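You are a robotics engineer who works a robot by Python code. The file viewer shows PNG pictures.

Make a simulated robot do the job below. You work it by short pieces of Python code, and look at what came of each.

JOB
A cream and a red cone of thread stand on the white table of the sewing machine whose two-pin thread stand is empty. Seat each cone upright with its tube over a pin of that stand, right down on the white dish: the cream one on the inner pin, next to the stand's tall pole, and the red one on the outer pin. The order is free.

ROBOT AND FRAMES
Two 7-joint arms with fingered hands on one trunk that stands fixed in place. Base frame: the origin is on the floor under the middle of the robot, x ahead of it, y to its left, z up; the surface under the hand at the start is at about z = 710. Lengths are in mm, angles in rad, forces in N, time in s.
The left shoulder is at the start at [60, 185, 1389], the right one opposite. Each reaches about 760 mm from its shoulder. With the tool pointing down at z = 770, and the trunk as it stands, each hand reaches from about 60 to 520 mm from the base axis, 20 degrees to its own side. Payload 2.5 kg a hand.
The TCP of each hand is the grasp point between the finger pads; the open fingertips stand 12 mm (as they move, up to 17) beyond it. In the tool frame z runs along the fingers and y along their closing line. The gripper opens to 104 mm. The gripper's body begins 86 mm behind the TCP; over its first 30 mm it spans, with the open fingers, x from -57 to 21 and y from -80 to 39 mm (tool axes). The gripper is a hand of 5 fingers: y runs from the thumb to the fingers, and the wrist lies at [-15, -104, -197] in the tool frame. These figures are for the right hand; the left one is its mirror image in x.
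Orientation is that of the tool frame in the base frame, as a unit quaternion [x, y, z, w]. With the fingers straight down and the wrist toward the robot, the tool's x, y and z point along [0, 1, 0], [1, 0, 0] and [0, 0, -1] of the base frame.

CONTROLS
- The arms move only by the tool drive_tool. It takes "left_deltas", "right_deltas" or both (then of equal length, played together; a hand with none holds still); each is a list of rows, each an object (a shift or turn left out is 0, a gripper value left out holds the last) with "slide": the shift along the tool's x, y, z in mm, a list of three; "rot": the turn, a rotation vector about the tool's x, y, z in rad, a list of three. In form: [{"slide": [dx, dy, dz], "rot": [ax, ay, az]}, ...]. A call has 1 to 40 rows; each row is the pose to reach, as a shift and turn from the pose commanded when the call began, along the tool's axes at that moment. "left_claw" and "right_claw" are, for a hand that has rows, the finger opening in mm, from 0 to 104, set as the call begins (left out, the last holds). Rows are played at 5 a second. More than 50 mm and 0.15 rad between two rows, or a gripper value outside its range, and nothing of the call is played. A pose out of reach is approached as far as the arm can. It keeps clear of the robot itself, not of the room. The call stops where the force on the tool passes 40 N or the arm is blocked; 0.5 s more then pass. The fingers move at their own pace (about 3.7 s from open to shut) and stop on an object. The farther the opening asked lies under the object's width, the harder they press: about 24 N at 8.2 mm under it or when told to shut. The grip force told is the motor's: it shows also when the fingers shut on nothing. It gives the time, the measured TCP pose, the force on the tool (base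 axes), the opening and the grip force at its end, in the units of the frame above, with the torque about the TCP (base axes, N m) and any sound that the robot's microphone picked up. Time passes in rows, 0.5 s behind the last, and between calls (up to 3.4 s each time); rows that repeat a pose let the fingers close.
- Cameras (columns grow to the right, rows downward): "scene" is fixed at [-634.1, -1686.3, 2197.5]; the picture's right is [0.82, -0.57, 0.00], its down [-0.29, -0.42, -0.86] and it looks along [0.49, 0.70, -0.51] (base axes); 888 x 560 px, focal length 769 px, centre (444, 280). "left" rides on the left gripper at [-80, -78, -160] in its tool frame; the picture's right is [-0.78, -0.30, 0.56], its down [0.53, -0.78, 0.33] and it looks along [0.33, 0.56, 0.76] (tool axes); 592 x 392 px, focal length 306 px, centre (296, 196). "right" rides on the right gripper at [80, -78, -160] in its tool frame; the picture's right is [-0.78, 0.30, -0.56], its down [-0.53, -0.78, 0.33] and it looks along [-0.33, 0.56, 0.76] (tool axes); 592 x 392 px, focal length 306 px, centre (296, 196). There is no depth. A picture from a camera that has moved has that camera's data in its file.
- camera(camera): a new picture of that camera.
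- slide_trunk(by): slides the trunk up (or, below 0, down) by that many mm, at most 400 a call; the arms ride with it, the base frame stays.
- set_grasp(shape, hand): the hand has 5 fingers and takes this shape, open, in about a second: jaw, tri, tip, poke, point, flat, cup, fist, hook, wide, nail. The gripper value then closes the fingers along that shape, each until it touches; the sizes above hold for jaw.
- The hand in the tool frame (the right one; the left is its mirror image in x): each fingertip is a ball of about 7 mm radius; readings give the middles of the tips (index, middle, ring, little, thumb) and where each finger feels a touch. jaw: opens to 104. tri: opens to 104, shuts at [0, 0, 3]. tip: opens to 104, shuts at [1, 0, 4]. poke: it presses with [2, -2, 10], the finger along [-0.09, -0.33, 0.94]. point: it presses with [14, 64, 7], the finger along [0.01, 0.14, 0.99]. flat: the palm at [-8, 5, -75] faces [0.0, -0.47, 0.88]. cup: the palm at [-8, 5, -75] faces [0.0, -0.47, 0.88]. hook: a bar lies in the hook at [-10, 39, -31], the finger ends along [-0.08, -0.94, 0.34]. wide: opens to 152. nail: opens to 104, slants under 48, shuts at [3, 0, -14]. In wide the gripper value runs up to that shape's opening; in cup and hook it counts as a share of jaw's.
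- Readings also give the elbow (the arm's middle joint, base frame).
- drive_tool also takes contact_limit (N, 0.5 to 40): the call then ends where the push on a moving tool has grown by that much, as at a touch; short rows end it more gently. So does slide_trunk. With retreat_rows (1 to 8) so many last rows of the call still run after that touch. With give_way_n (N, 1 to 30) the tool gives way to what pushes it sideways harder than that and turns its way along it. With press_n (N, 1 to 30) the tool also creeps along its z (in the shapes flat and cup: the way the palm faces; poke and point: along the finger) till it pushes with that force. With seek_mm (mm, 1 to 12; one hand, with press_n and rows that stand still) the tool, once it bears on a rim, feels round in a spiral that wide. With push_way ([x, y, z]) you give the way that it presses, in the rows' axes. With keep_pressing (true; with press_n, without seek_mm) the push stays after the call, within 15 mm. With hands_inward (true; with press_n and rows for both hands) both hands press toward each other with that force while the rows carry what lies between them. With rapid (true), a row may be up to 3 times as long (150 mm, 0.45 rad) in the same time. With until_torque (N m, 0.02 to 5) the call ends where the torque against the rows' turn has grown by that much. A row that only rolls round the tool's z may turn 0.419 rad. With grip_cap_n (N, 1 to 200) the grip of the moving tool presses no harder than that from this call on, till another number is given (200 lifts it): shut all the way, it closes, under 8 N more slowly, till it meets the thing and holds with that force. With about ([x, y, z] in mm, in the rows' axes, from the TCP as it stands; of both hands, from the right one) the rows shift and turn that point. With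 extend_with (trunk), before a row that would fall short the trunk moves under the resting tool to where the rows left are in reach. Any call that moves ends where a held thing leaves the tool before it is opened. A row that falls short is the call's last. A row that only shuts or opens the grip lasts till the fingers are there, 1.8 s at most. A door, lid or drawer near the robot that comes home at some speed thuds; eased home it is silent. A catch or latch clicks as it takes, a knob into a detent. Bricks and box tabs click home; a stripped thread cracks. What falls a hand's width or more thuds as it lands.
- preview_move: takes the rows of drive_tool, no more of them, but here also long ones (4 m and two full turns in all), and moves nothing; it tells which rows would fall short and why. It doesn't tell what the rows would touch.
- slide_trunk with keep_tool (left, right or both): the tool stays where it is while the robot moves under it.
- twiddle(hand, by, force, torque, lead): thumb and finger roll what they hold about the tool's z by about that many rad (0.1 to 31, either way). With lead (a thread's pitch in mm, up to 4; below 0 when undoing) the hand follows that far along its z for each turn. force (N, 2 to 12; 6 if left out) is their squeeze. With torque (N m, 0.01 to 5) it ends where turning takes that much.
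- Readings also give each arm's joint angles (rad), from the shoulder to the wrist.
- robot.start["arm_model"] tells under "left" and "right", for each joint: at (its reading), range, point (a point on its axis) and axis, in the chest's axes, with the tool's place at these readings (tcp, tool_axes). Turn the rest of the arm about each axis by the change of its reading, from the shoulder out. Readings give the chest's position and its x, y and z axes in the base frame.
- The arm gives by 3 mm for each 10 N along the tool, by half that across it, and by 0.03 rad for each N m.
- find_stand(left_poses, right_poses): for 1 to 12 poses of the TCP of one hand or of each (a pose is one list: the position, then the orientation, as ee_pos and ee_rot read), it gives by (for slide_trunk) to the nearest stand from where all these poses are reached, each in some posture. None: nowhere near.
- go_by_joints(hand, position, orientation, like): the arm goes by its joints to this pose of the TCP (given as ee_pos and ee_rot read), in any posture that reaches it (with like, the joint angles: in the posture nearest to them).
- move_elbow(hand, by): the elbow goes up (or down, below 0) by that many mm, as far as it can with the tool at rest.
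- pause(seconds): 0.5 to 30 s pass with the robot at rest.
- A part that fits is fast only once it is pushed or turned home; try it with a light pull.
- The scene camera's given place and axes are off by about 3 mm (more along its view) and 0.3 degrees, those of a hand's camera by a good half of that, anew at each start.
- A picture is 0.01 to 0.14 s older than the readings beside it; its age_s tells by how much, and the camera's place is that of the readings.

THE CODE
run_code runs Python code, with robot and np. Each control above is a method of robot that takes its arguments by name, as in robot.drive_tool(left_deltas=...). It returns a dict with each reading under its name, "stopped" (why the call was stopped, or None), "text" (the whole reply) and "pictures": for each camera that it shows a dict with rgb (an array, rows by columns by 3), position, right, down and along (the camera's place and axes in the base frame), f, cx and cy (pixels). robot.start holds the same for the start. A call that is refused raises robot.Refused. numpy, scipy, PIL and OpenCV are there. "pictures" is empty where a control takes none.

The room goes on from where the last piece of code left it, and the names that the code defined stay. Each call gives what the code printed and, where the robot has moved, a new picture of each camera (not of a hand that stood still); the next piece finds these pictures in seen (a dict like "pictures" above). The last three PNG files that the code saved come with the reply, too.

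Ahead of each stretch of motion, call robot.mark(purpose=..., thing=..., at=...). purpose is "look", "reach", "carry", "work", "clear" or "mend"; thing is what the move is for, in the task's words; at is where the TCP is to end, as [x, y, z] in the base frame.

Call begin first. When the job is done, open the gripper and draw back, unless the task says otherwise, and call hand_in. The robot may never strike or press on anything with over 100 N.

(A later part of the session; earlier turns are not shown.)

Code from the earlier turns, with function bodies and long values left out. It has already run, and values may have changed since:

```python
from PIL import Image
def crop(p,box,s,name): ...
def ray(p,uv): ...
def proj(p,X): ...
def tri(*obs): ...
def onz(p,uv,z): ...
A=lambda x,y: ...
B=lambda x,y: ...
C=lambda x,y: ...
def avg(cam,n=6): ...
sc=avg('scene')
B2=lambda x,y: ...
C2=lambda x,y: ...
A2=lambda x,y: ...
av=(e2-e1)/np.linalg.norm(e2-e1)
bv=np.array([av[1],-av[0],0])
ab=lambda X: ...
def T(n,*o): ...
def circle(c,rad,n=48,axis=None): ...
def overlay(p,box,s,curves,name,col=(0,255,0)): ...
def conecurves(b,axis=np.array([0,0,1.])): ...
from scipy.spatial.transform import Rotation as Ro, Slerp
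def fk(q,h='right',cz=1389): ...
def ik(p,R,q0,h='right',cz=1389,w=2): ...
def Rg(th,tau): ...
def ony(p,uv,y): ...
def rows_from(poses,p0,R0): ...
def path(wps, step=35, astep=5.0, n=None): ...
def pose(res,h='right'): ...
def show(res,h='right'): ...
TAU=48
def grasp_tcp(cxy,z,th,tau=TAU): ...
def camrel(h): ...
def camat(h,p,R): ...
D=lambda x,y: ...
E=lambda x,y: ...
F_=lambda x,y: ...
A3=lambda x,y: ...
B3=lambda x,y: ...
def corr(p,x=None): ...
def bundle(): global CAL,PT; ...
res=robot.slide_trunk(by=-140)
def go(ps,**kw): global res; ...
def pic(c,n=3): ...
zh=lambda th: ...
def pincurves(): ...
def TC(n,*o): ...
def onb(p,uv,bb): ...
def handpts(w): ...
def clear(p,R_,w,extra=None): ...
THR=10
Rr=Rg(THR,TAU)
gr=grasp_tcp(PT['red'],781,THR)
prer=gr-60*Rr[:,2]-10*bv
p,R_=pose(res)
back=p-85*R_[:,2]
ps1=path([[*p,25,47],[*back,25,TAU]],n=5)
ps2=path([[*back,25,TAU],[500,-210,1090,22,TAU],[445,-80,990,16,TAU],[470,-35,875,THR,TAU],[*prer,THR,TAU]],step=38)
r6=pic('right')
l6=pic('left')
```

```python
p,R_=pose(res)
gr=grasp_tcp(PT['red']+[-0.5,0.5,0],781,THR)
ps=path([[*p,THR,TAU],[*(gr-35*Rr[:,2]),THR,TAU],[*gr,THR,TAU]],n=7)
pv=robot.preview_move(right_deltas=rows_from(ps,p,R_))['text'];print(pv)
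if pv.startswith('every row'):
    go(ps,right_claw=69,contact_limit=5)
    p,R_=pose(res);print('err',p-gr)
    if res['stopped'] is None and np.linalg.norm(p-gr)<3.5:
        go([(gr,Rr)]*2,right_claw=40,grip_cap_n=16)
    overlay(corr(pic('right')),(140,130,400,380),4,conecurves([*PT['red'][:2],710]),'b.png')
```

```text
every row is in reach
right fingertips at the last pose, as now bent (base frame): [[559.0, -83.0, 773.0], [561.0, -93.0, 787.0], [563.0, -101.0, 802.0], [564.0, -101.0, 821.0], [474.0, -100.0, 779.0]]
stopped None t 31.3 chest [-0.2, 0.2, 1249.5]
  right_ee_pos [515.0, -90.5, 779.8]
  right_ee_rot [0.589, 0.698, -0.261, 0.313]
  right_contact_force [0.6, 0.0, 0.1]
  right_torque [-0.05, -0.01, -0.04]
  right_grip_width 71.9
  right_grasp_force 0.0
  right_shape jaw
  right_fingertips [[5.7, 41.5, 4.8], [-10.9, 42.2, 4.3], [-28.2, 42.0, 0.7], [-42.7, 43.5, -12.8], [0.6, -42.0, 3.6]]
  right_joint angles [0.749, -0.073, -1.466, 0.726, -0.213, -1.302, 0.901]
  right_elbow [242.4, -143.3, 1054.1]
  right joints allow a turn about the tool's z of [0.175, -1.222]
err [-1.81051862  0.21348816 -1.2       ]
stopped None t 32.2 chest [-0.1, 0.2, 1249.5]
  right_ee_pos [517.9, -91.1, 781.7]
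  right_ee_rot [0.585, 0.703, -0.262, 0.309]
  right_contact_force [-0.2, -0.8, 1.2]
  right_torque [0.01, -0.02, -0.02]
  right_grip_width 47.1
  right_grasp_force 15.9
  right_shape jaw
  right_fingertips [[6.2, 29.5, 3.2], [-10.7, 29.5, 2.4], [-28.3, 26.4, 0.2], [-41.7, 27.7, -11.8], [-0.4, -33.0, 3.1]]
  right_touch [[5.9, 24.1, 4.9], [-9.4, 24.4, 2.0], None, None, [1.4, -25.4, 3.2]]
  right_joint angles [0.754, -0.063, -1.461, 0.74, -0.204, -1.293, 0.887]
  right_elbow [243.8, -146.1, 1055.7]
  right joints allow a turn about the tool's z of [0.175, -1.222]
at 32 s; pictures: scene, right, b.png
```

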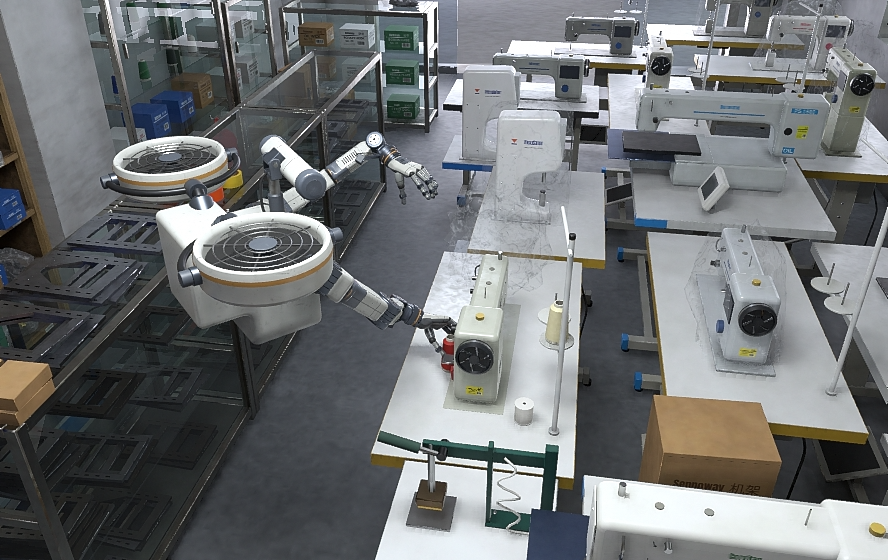

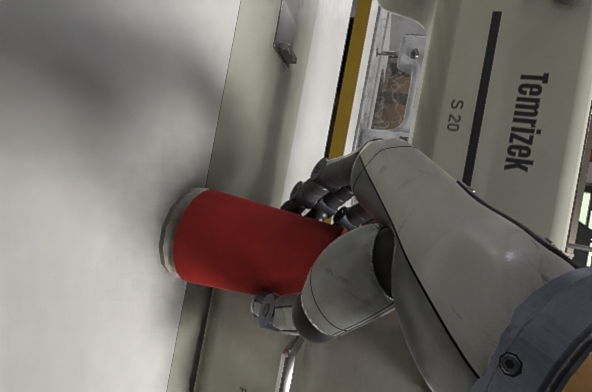

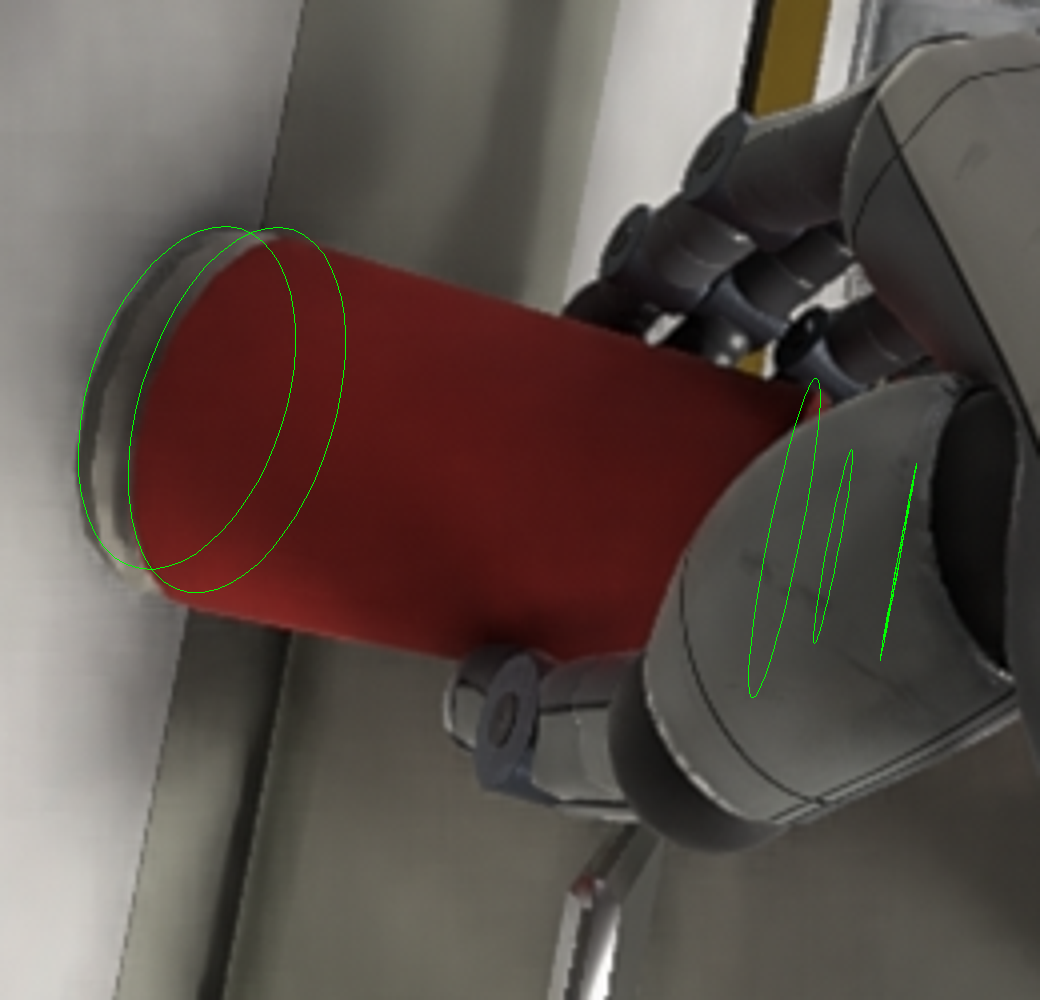

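```python
p,R_=pose(res);THO=30;Rout=Rg(THO,47)
hov=np.array([*PT['ot'][:2],1141.])-4.7*zh(THO)+1.5*Rout[:,1]
ps=path([[*p,THR,TAU],[512,-78,800,THR,TAU],[485,-45,860,THR,TAU],[455,-55,980,15,TAU],[480,-125,1100,21,TAU],[600,-265,1140,28,47],[*hov,THO,47]],step=30)
cl=[]
for p_,RR in ps:
    c=p_+3*np.array([RR[0,2],RR[1,2],0])/np.hypot(RR[0,2],RR[1,2])
    ex=np.array([[c[0],c[1],c[2]+dz,rr] for dz,rr in ((-55,33),(-25,29),(0,27),(25,25))])
    d=clear(p_,RR,45,ex);d.pop('table');cl.append(min(d.items(),key=lambda x:x[1]))
print(len(ps),cl)
pv=robot.preview_move(right_deltas=rows_from(ps+[(hov-[0,0,93],Rout)],p,R_))['text'];print(pv)
if pv.startswith('every row') and min(c[1] for c in cl[3:])>15:
    robot.mark(purpose='carry',thing='red cone of thread',at=(hov-[0,0,90]).tolist())
    go(ps)
    r7=pic('right');sc7=pic('scene',5);l7=pic('left',5)
    b=np.array([*PT['ot'][:2],1069.5])
    overlay(corr(r7),(0,110,360,392),3,conecurves(b)+pincurves(),'a.png')
    overlay(corr(sc7),(515,225,595,345),9,conecurves(b)+pincurves(),'b.png')
    overlay(corr(l7),(260,30,400,180),7,conecurves(b)+pincurves(),'c.png')
```

```text
31 [('leverarm', 3), ('leverarm', 10), ('leverarm', 19), ('leverarm', 32), ('lever', 41), ('lever', 42), ('lever', 48), ('knob', 49), ('knob', 50), ('knob', 49), ('knob', 49), ('knob', 53), ('column', 56), ('column', 51), ('column', 51), ('column', 53), ('column', 54), ('column', 57), ('column', 64), ('column', 70), ('column', 75), ('column', 80), ('column', 82), ('column', 85), ('column', 92), ('column', 102), ('column', 115), ('column', 131), ('column', 145), ('column', 154), ('column', 159)]
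every row is in reach
right fingertips at the last pose, as now bent (base frame): [[719.0, -336.0, 1043.0], [723.0, -346.0, 1056.0], [725.0, -356.0, 1070.0], [727.0, -355.0, 1089.0], [666.0, -370.0, 1048.0]]
stopped None t 38.8 chest [-0.1, 0.1, 1249.5]
  right_ee_pos [694.3, -351.1, 1143.2]
  right_ee_rot [0.46, 0.793, -0.202, 0.346]
  right_contact_force [0.8, 0.3, -1.0]
  right_torque [0.02, -0.05, -0.03]
  right_grip_width 43.3
  right_grasp_force 8.8
  right_shape jaw
  right_fingertips [[5.6, 28.7, 4.1], [-10.4, 26.7, 3.6], [-28.6, 22.3, -0.1], [-42.3, 23.8, -11.6], [-0.8, -30.7, 2.4]]
  right_touch [[6.2, 24.4, 3.8], [-8.6, 23.3, 2.4], None, None, [0.8, -25.5, 3.0]]
  right_joint angles [1.192, 0.365, -0.269, 0.953, 0.215, -1.126, -0.826]
  right_elbow [302.3, -277.2, 1174.3]
  right joints allow a turn about the tool's z of [1.571, -0.349]
at 39 s; pictures: scene, right, a.png, b.png, c.png
```

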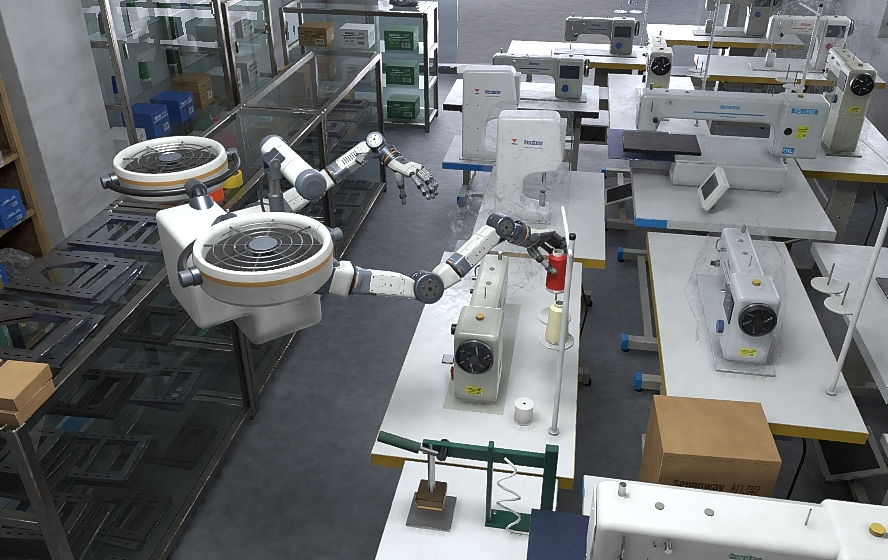

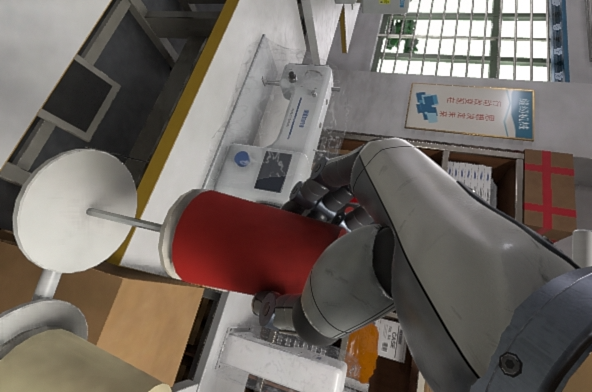

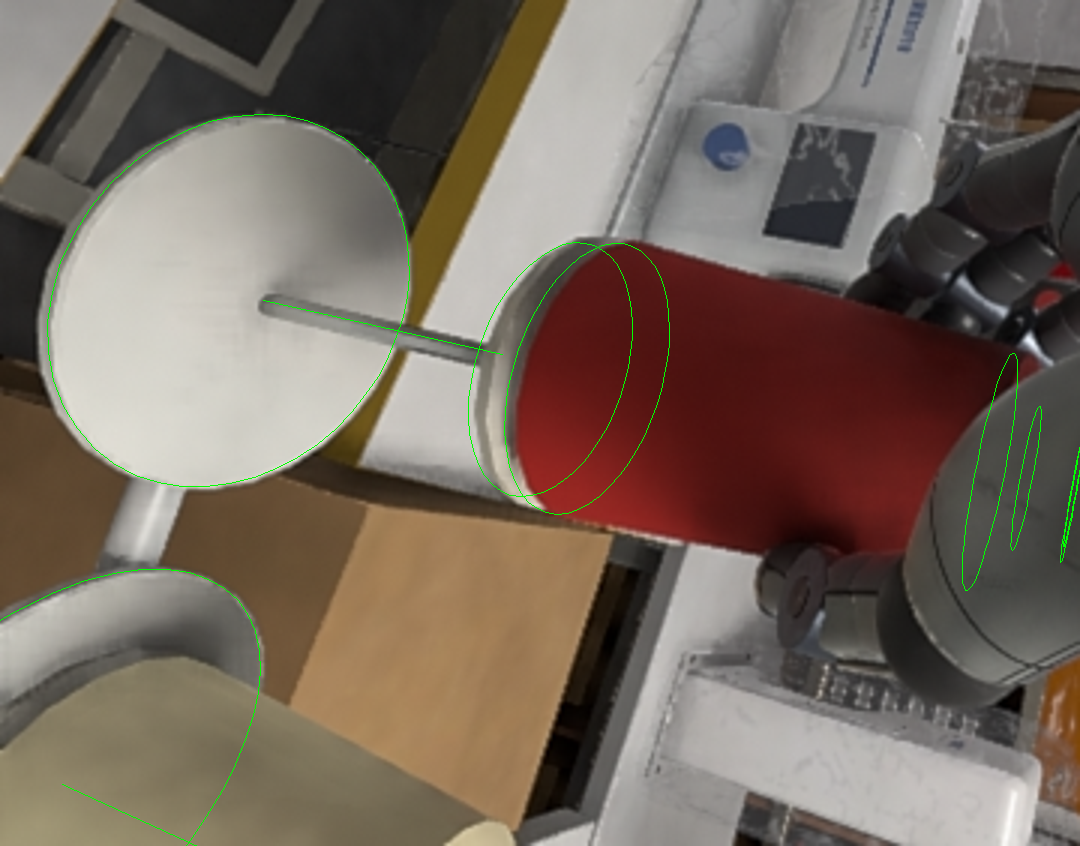

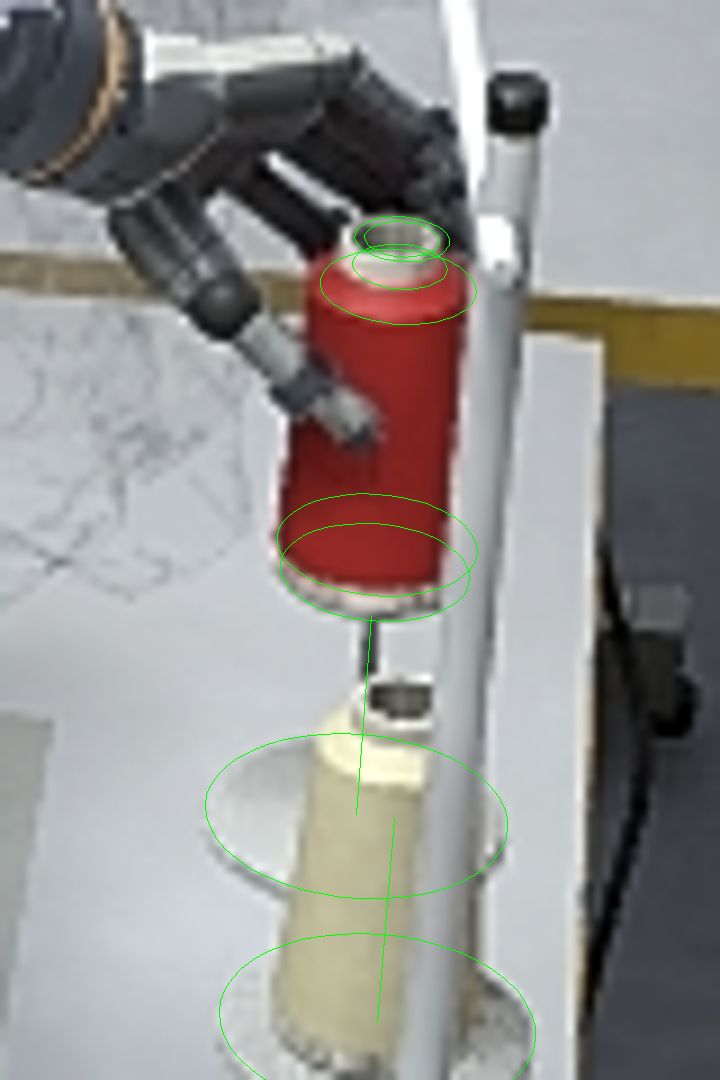

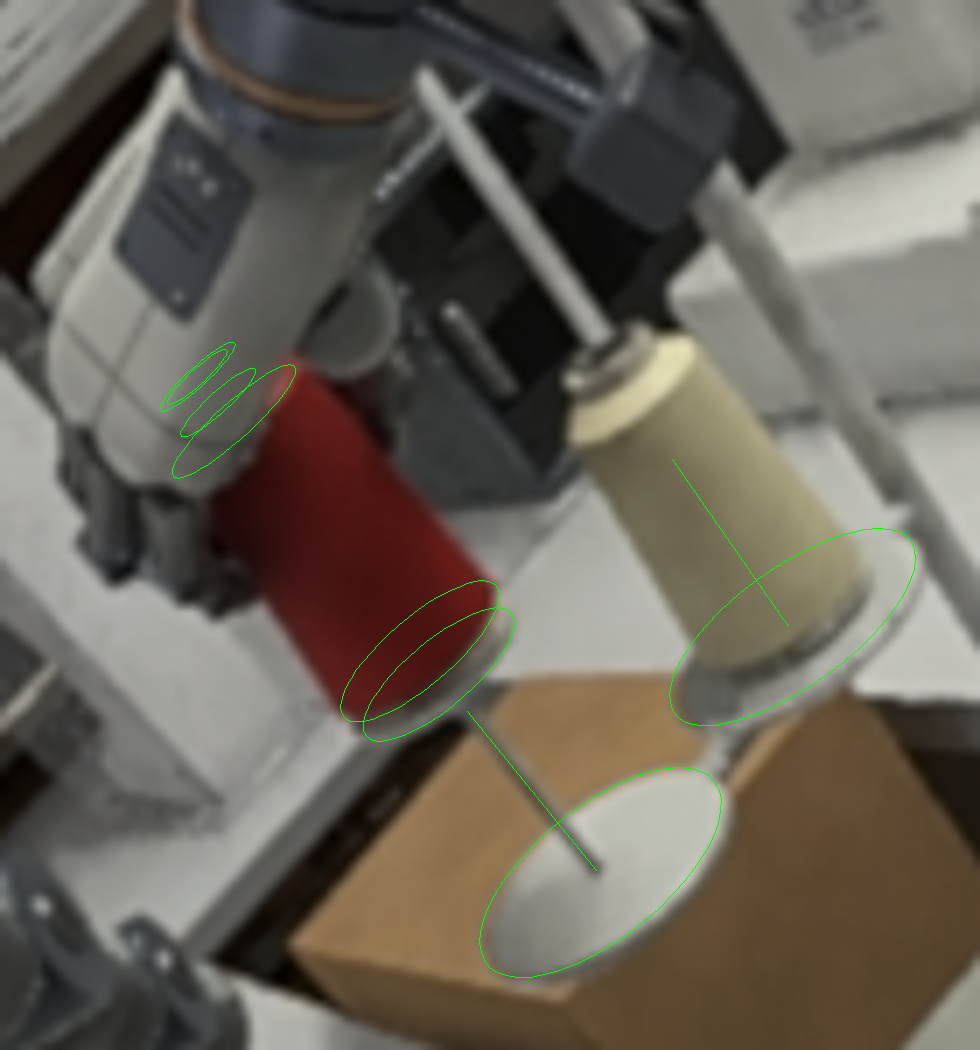

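```python
p,R_=pose(res)
Rfix=Ro.from_rotvec(np.cross([0,0,1],bv)*np.radians(1.1)).as_matrix()@R_
t=p+1.8*bv-0.5*av
ps=[(t-[0,0,dz],Rfix) for dz in (5,10,20,35,50,65,80,87,91,94,97)]
go(ps,contact_limit=4)
r8=pic('right');l8=pic('left',5)
b=PT['ob']
overlay(corr(r8),(100,130,400,392),3,conecurves(b)+pincurves(),'a.png')
overlay(corr(l8),(280,60,400,180),7,conecurves(b)+pincurves(),'b.png')
```

```text
stopped stopped in row 11 (right hand): the force on the tool changed by as much as was asked; the commanded pose now lies on the row's line, as far along as the tool got t 43.6 chest [-0.2, 0.1, 1249.5]
  right_ee_pos [696.0, -354.2, 1049.9]
  right_ee_rot [0.461, 0.796, -0.198, 0.339]
  right_contact_force [0.4, 0.6, 0.8]
  right_torque [-0.02, 0.03, -0.01]
  right_grip_width 43.3
  right_grasp_force 9.2
  right_shape jaw
  right_fingertips [[5.6, 28.7, 4.1], [-11.5, 28.4, 3.1], [-27.4, 22.8, 0.6], [-42.3, 23.8, -11.6], [-1.1, -30.8, 3.2]]
  right_touch [[6.7, 23.5, 4.3], [-8.6, 22.8, 2.4], None, None, [0.1, -25.8, 3.1]]
  right_joint angles [1.028, 0.36, -0.262, 0.901, 0.206, -0.927, -0.791]
  right_elbow [289.1, -274.5, 1133.4]
  right joints allow a turn about the tool's z of [1.396, -0.349]
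at 44 s; pictures: scene, right, a.png, b.png
```

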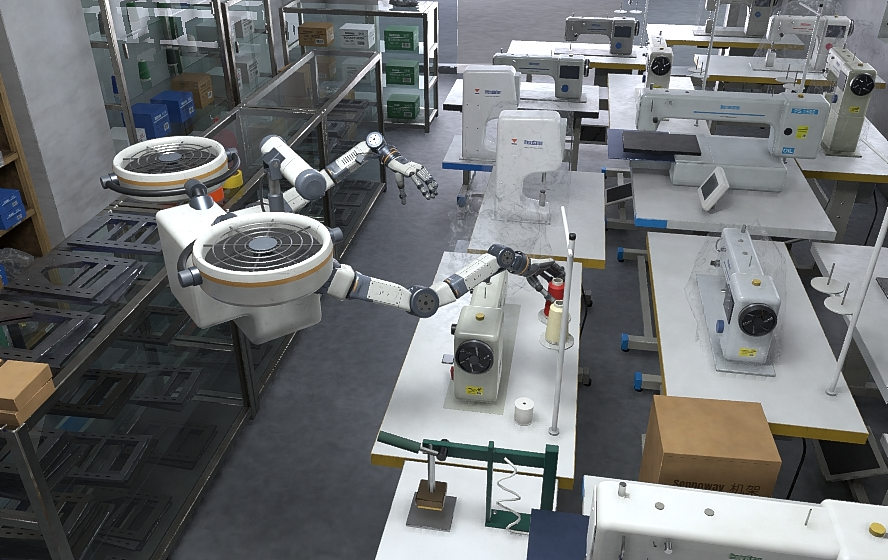

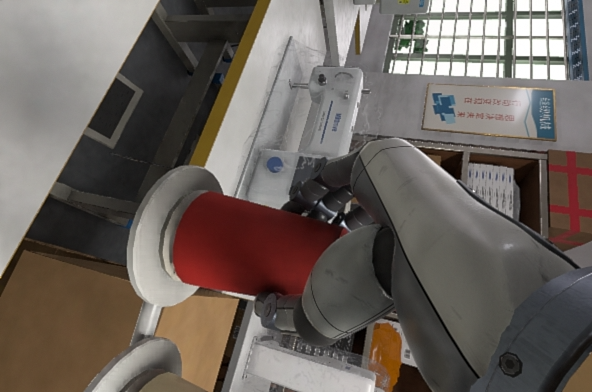

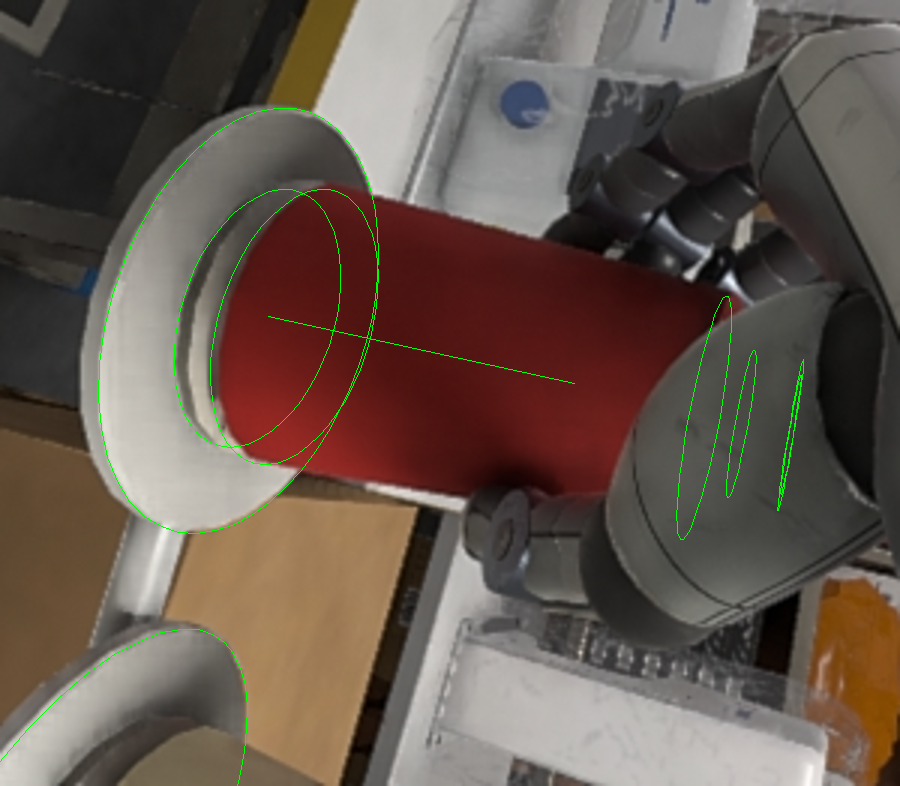

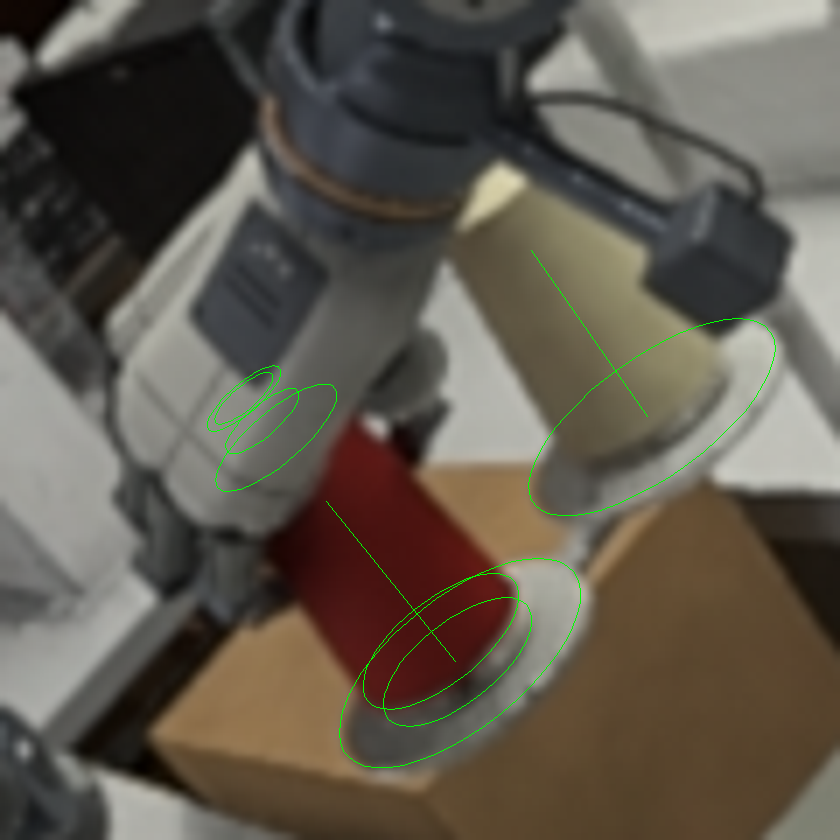

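```python
p,R_=pose(res)
back=p-85*R_[:,2];end=np.array([600,-225,1140.])
ps=[(p,R_)]+path([[*p,THO,46],[*back,THO,46],[*end,THO,46]],step=28)
pv=robot.preview_move(right_deltas=rows_from(ps,p,R_))['text'];print(len(ps),pv)
if pv.startswith('every row'):
    robot.mark(purpose='clear',thing='red cone of thread',at=end.tolist())
    go(ps,right_claw=76)
    r9=pic('right');l9=pic('left',5);sc9=pic('scene',5)
    cv=conecurves(PT['ob'])+conecurves(PT['ib'])
    overlay(corr(r9),(100,180,380,392),4,cv,'a.png')
    overlay(corr(l9),(280,50,410,185),7,cv,'b.png')
    im=Image.new('RGB',(1440,840))
    for i,q in enumerate((sc,sc9)): im.paste(Image.fromarray(q['rgb'].astype(np.uint8)).crop((370,190,610,470)).resize((720,840),Image.BICUBIC),(720*i,0))
    im.save('c.png')
```

```text
11 every row is in reach
right fingertips at the last pose, as now bent (base frame): [[623.0, -209.0, 1134.0], [627.0, -219.0, 1147.0], [628.0, -229.0, 1161.0], [629.0, -230.0, 1179.0], [573.0, -242.0, 1140.0]]
stopped None t 47.1 chest [-0.2, 0.2, 1249.5]
  right_ee_pos [599.4, -221.6, 1142.3]
  right_ee_rot [0.459, 0.797, -0.196, 0.34]
  right_contact_force [-0.1, -0.1, -0.1]
  right_torque [-0.04, -0.02, 0.0]
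  right_grip_width 76.9
  right_grasp_force 0.0
  right_shape jaw
  right_fingertips [[5.7, 45.1, 3.5], [-11.1, 45.1, 4.2], [-28.4, 45.6, -0.4], [-42.9, 46.7, -14.0], [0.0, -45.3, 2.9]]
  right_joint angles [0.918, 0.271, -0.354, 1.672, 0.051, -1.599, -0.546]
  right_elbow [278.7, -247.5, 1106.1]
  right joints allow a turn about the tool's z of [2.443, -1.571]
at 47 s; pictures: scene, right, a.png, b.png, c.png
```

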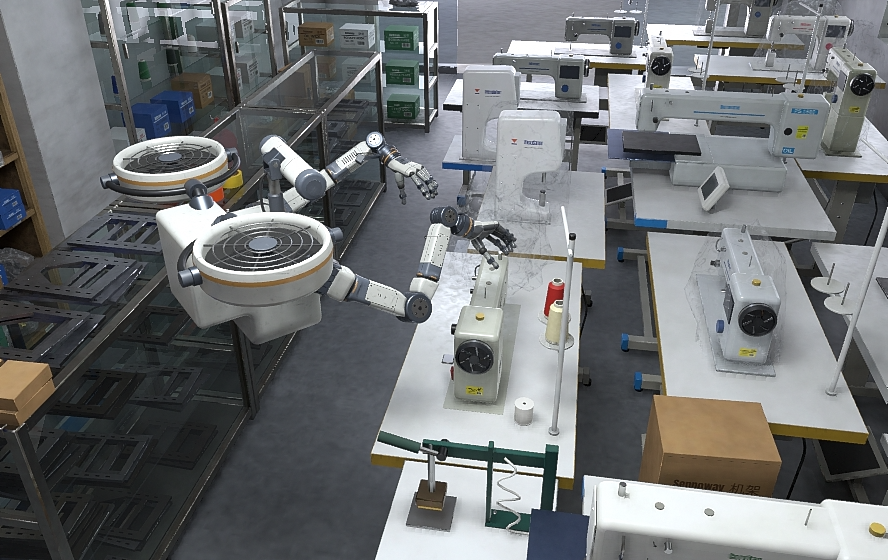

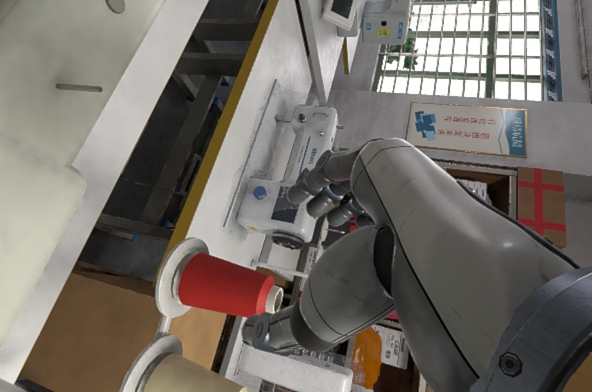

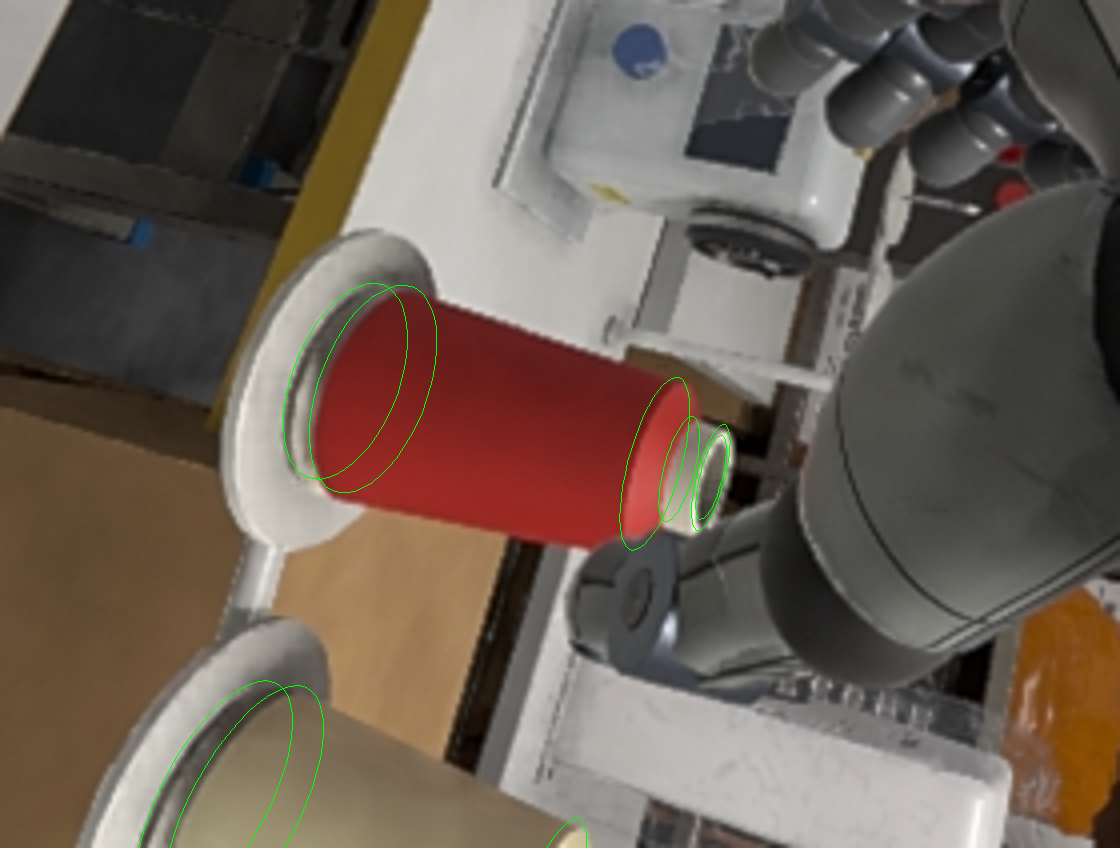

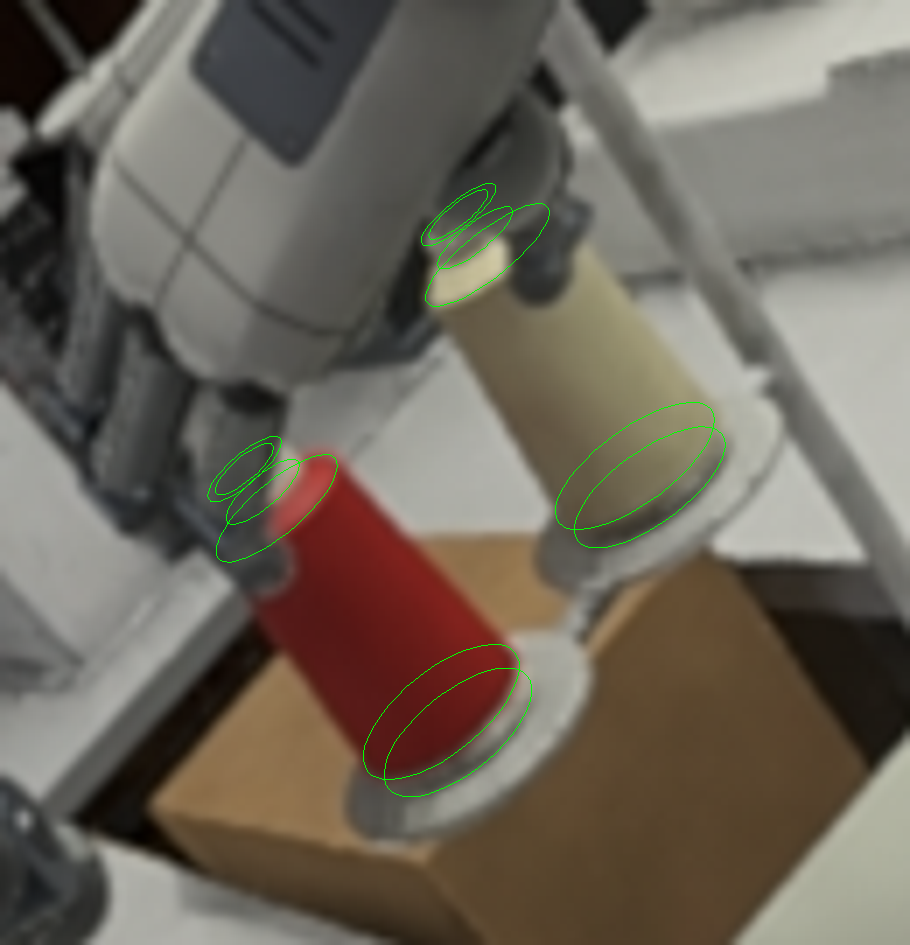

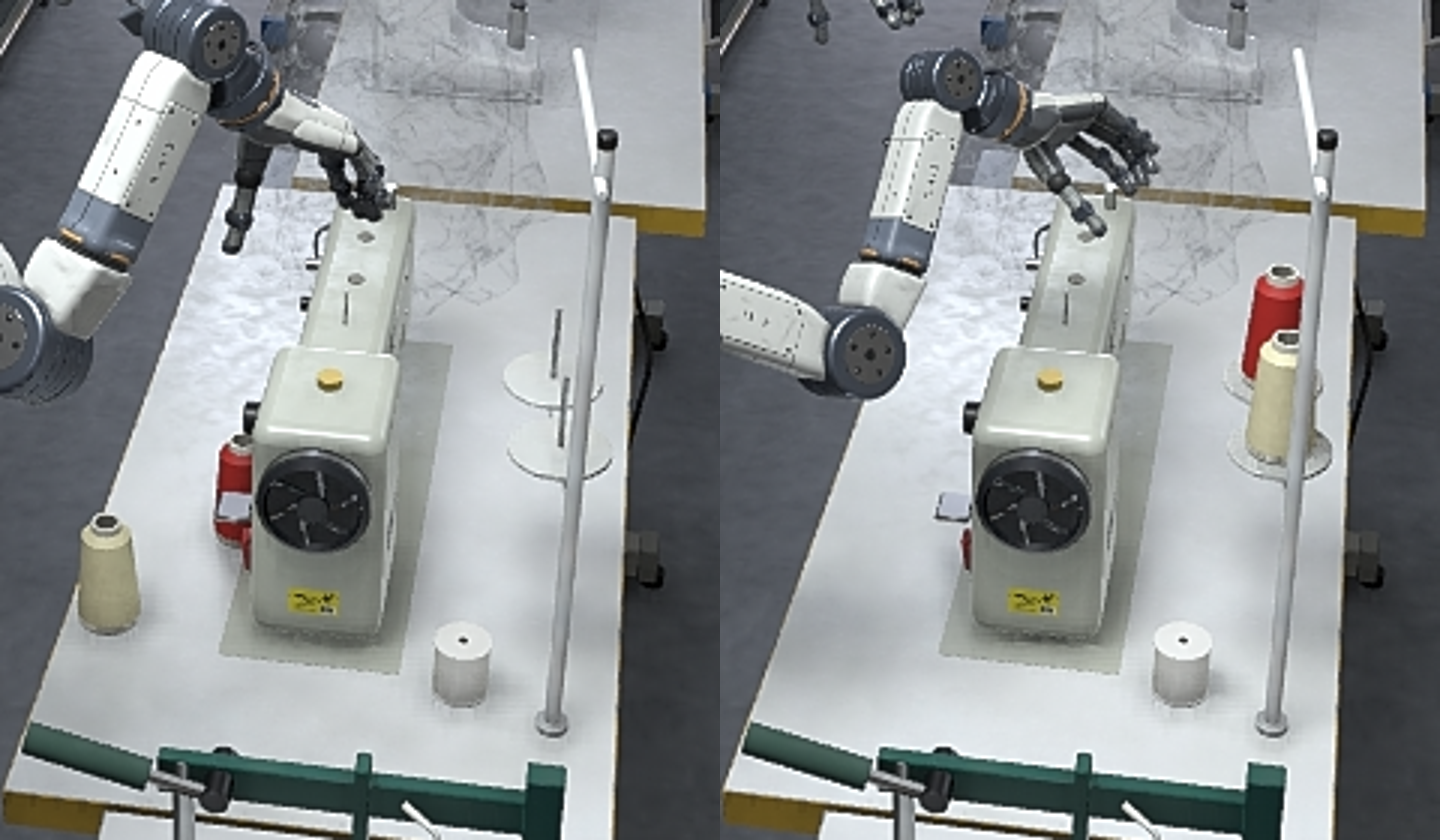

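Request:
hand_in()

```text
Handed in.
```

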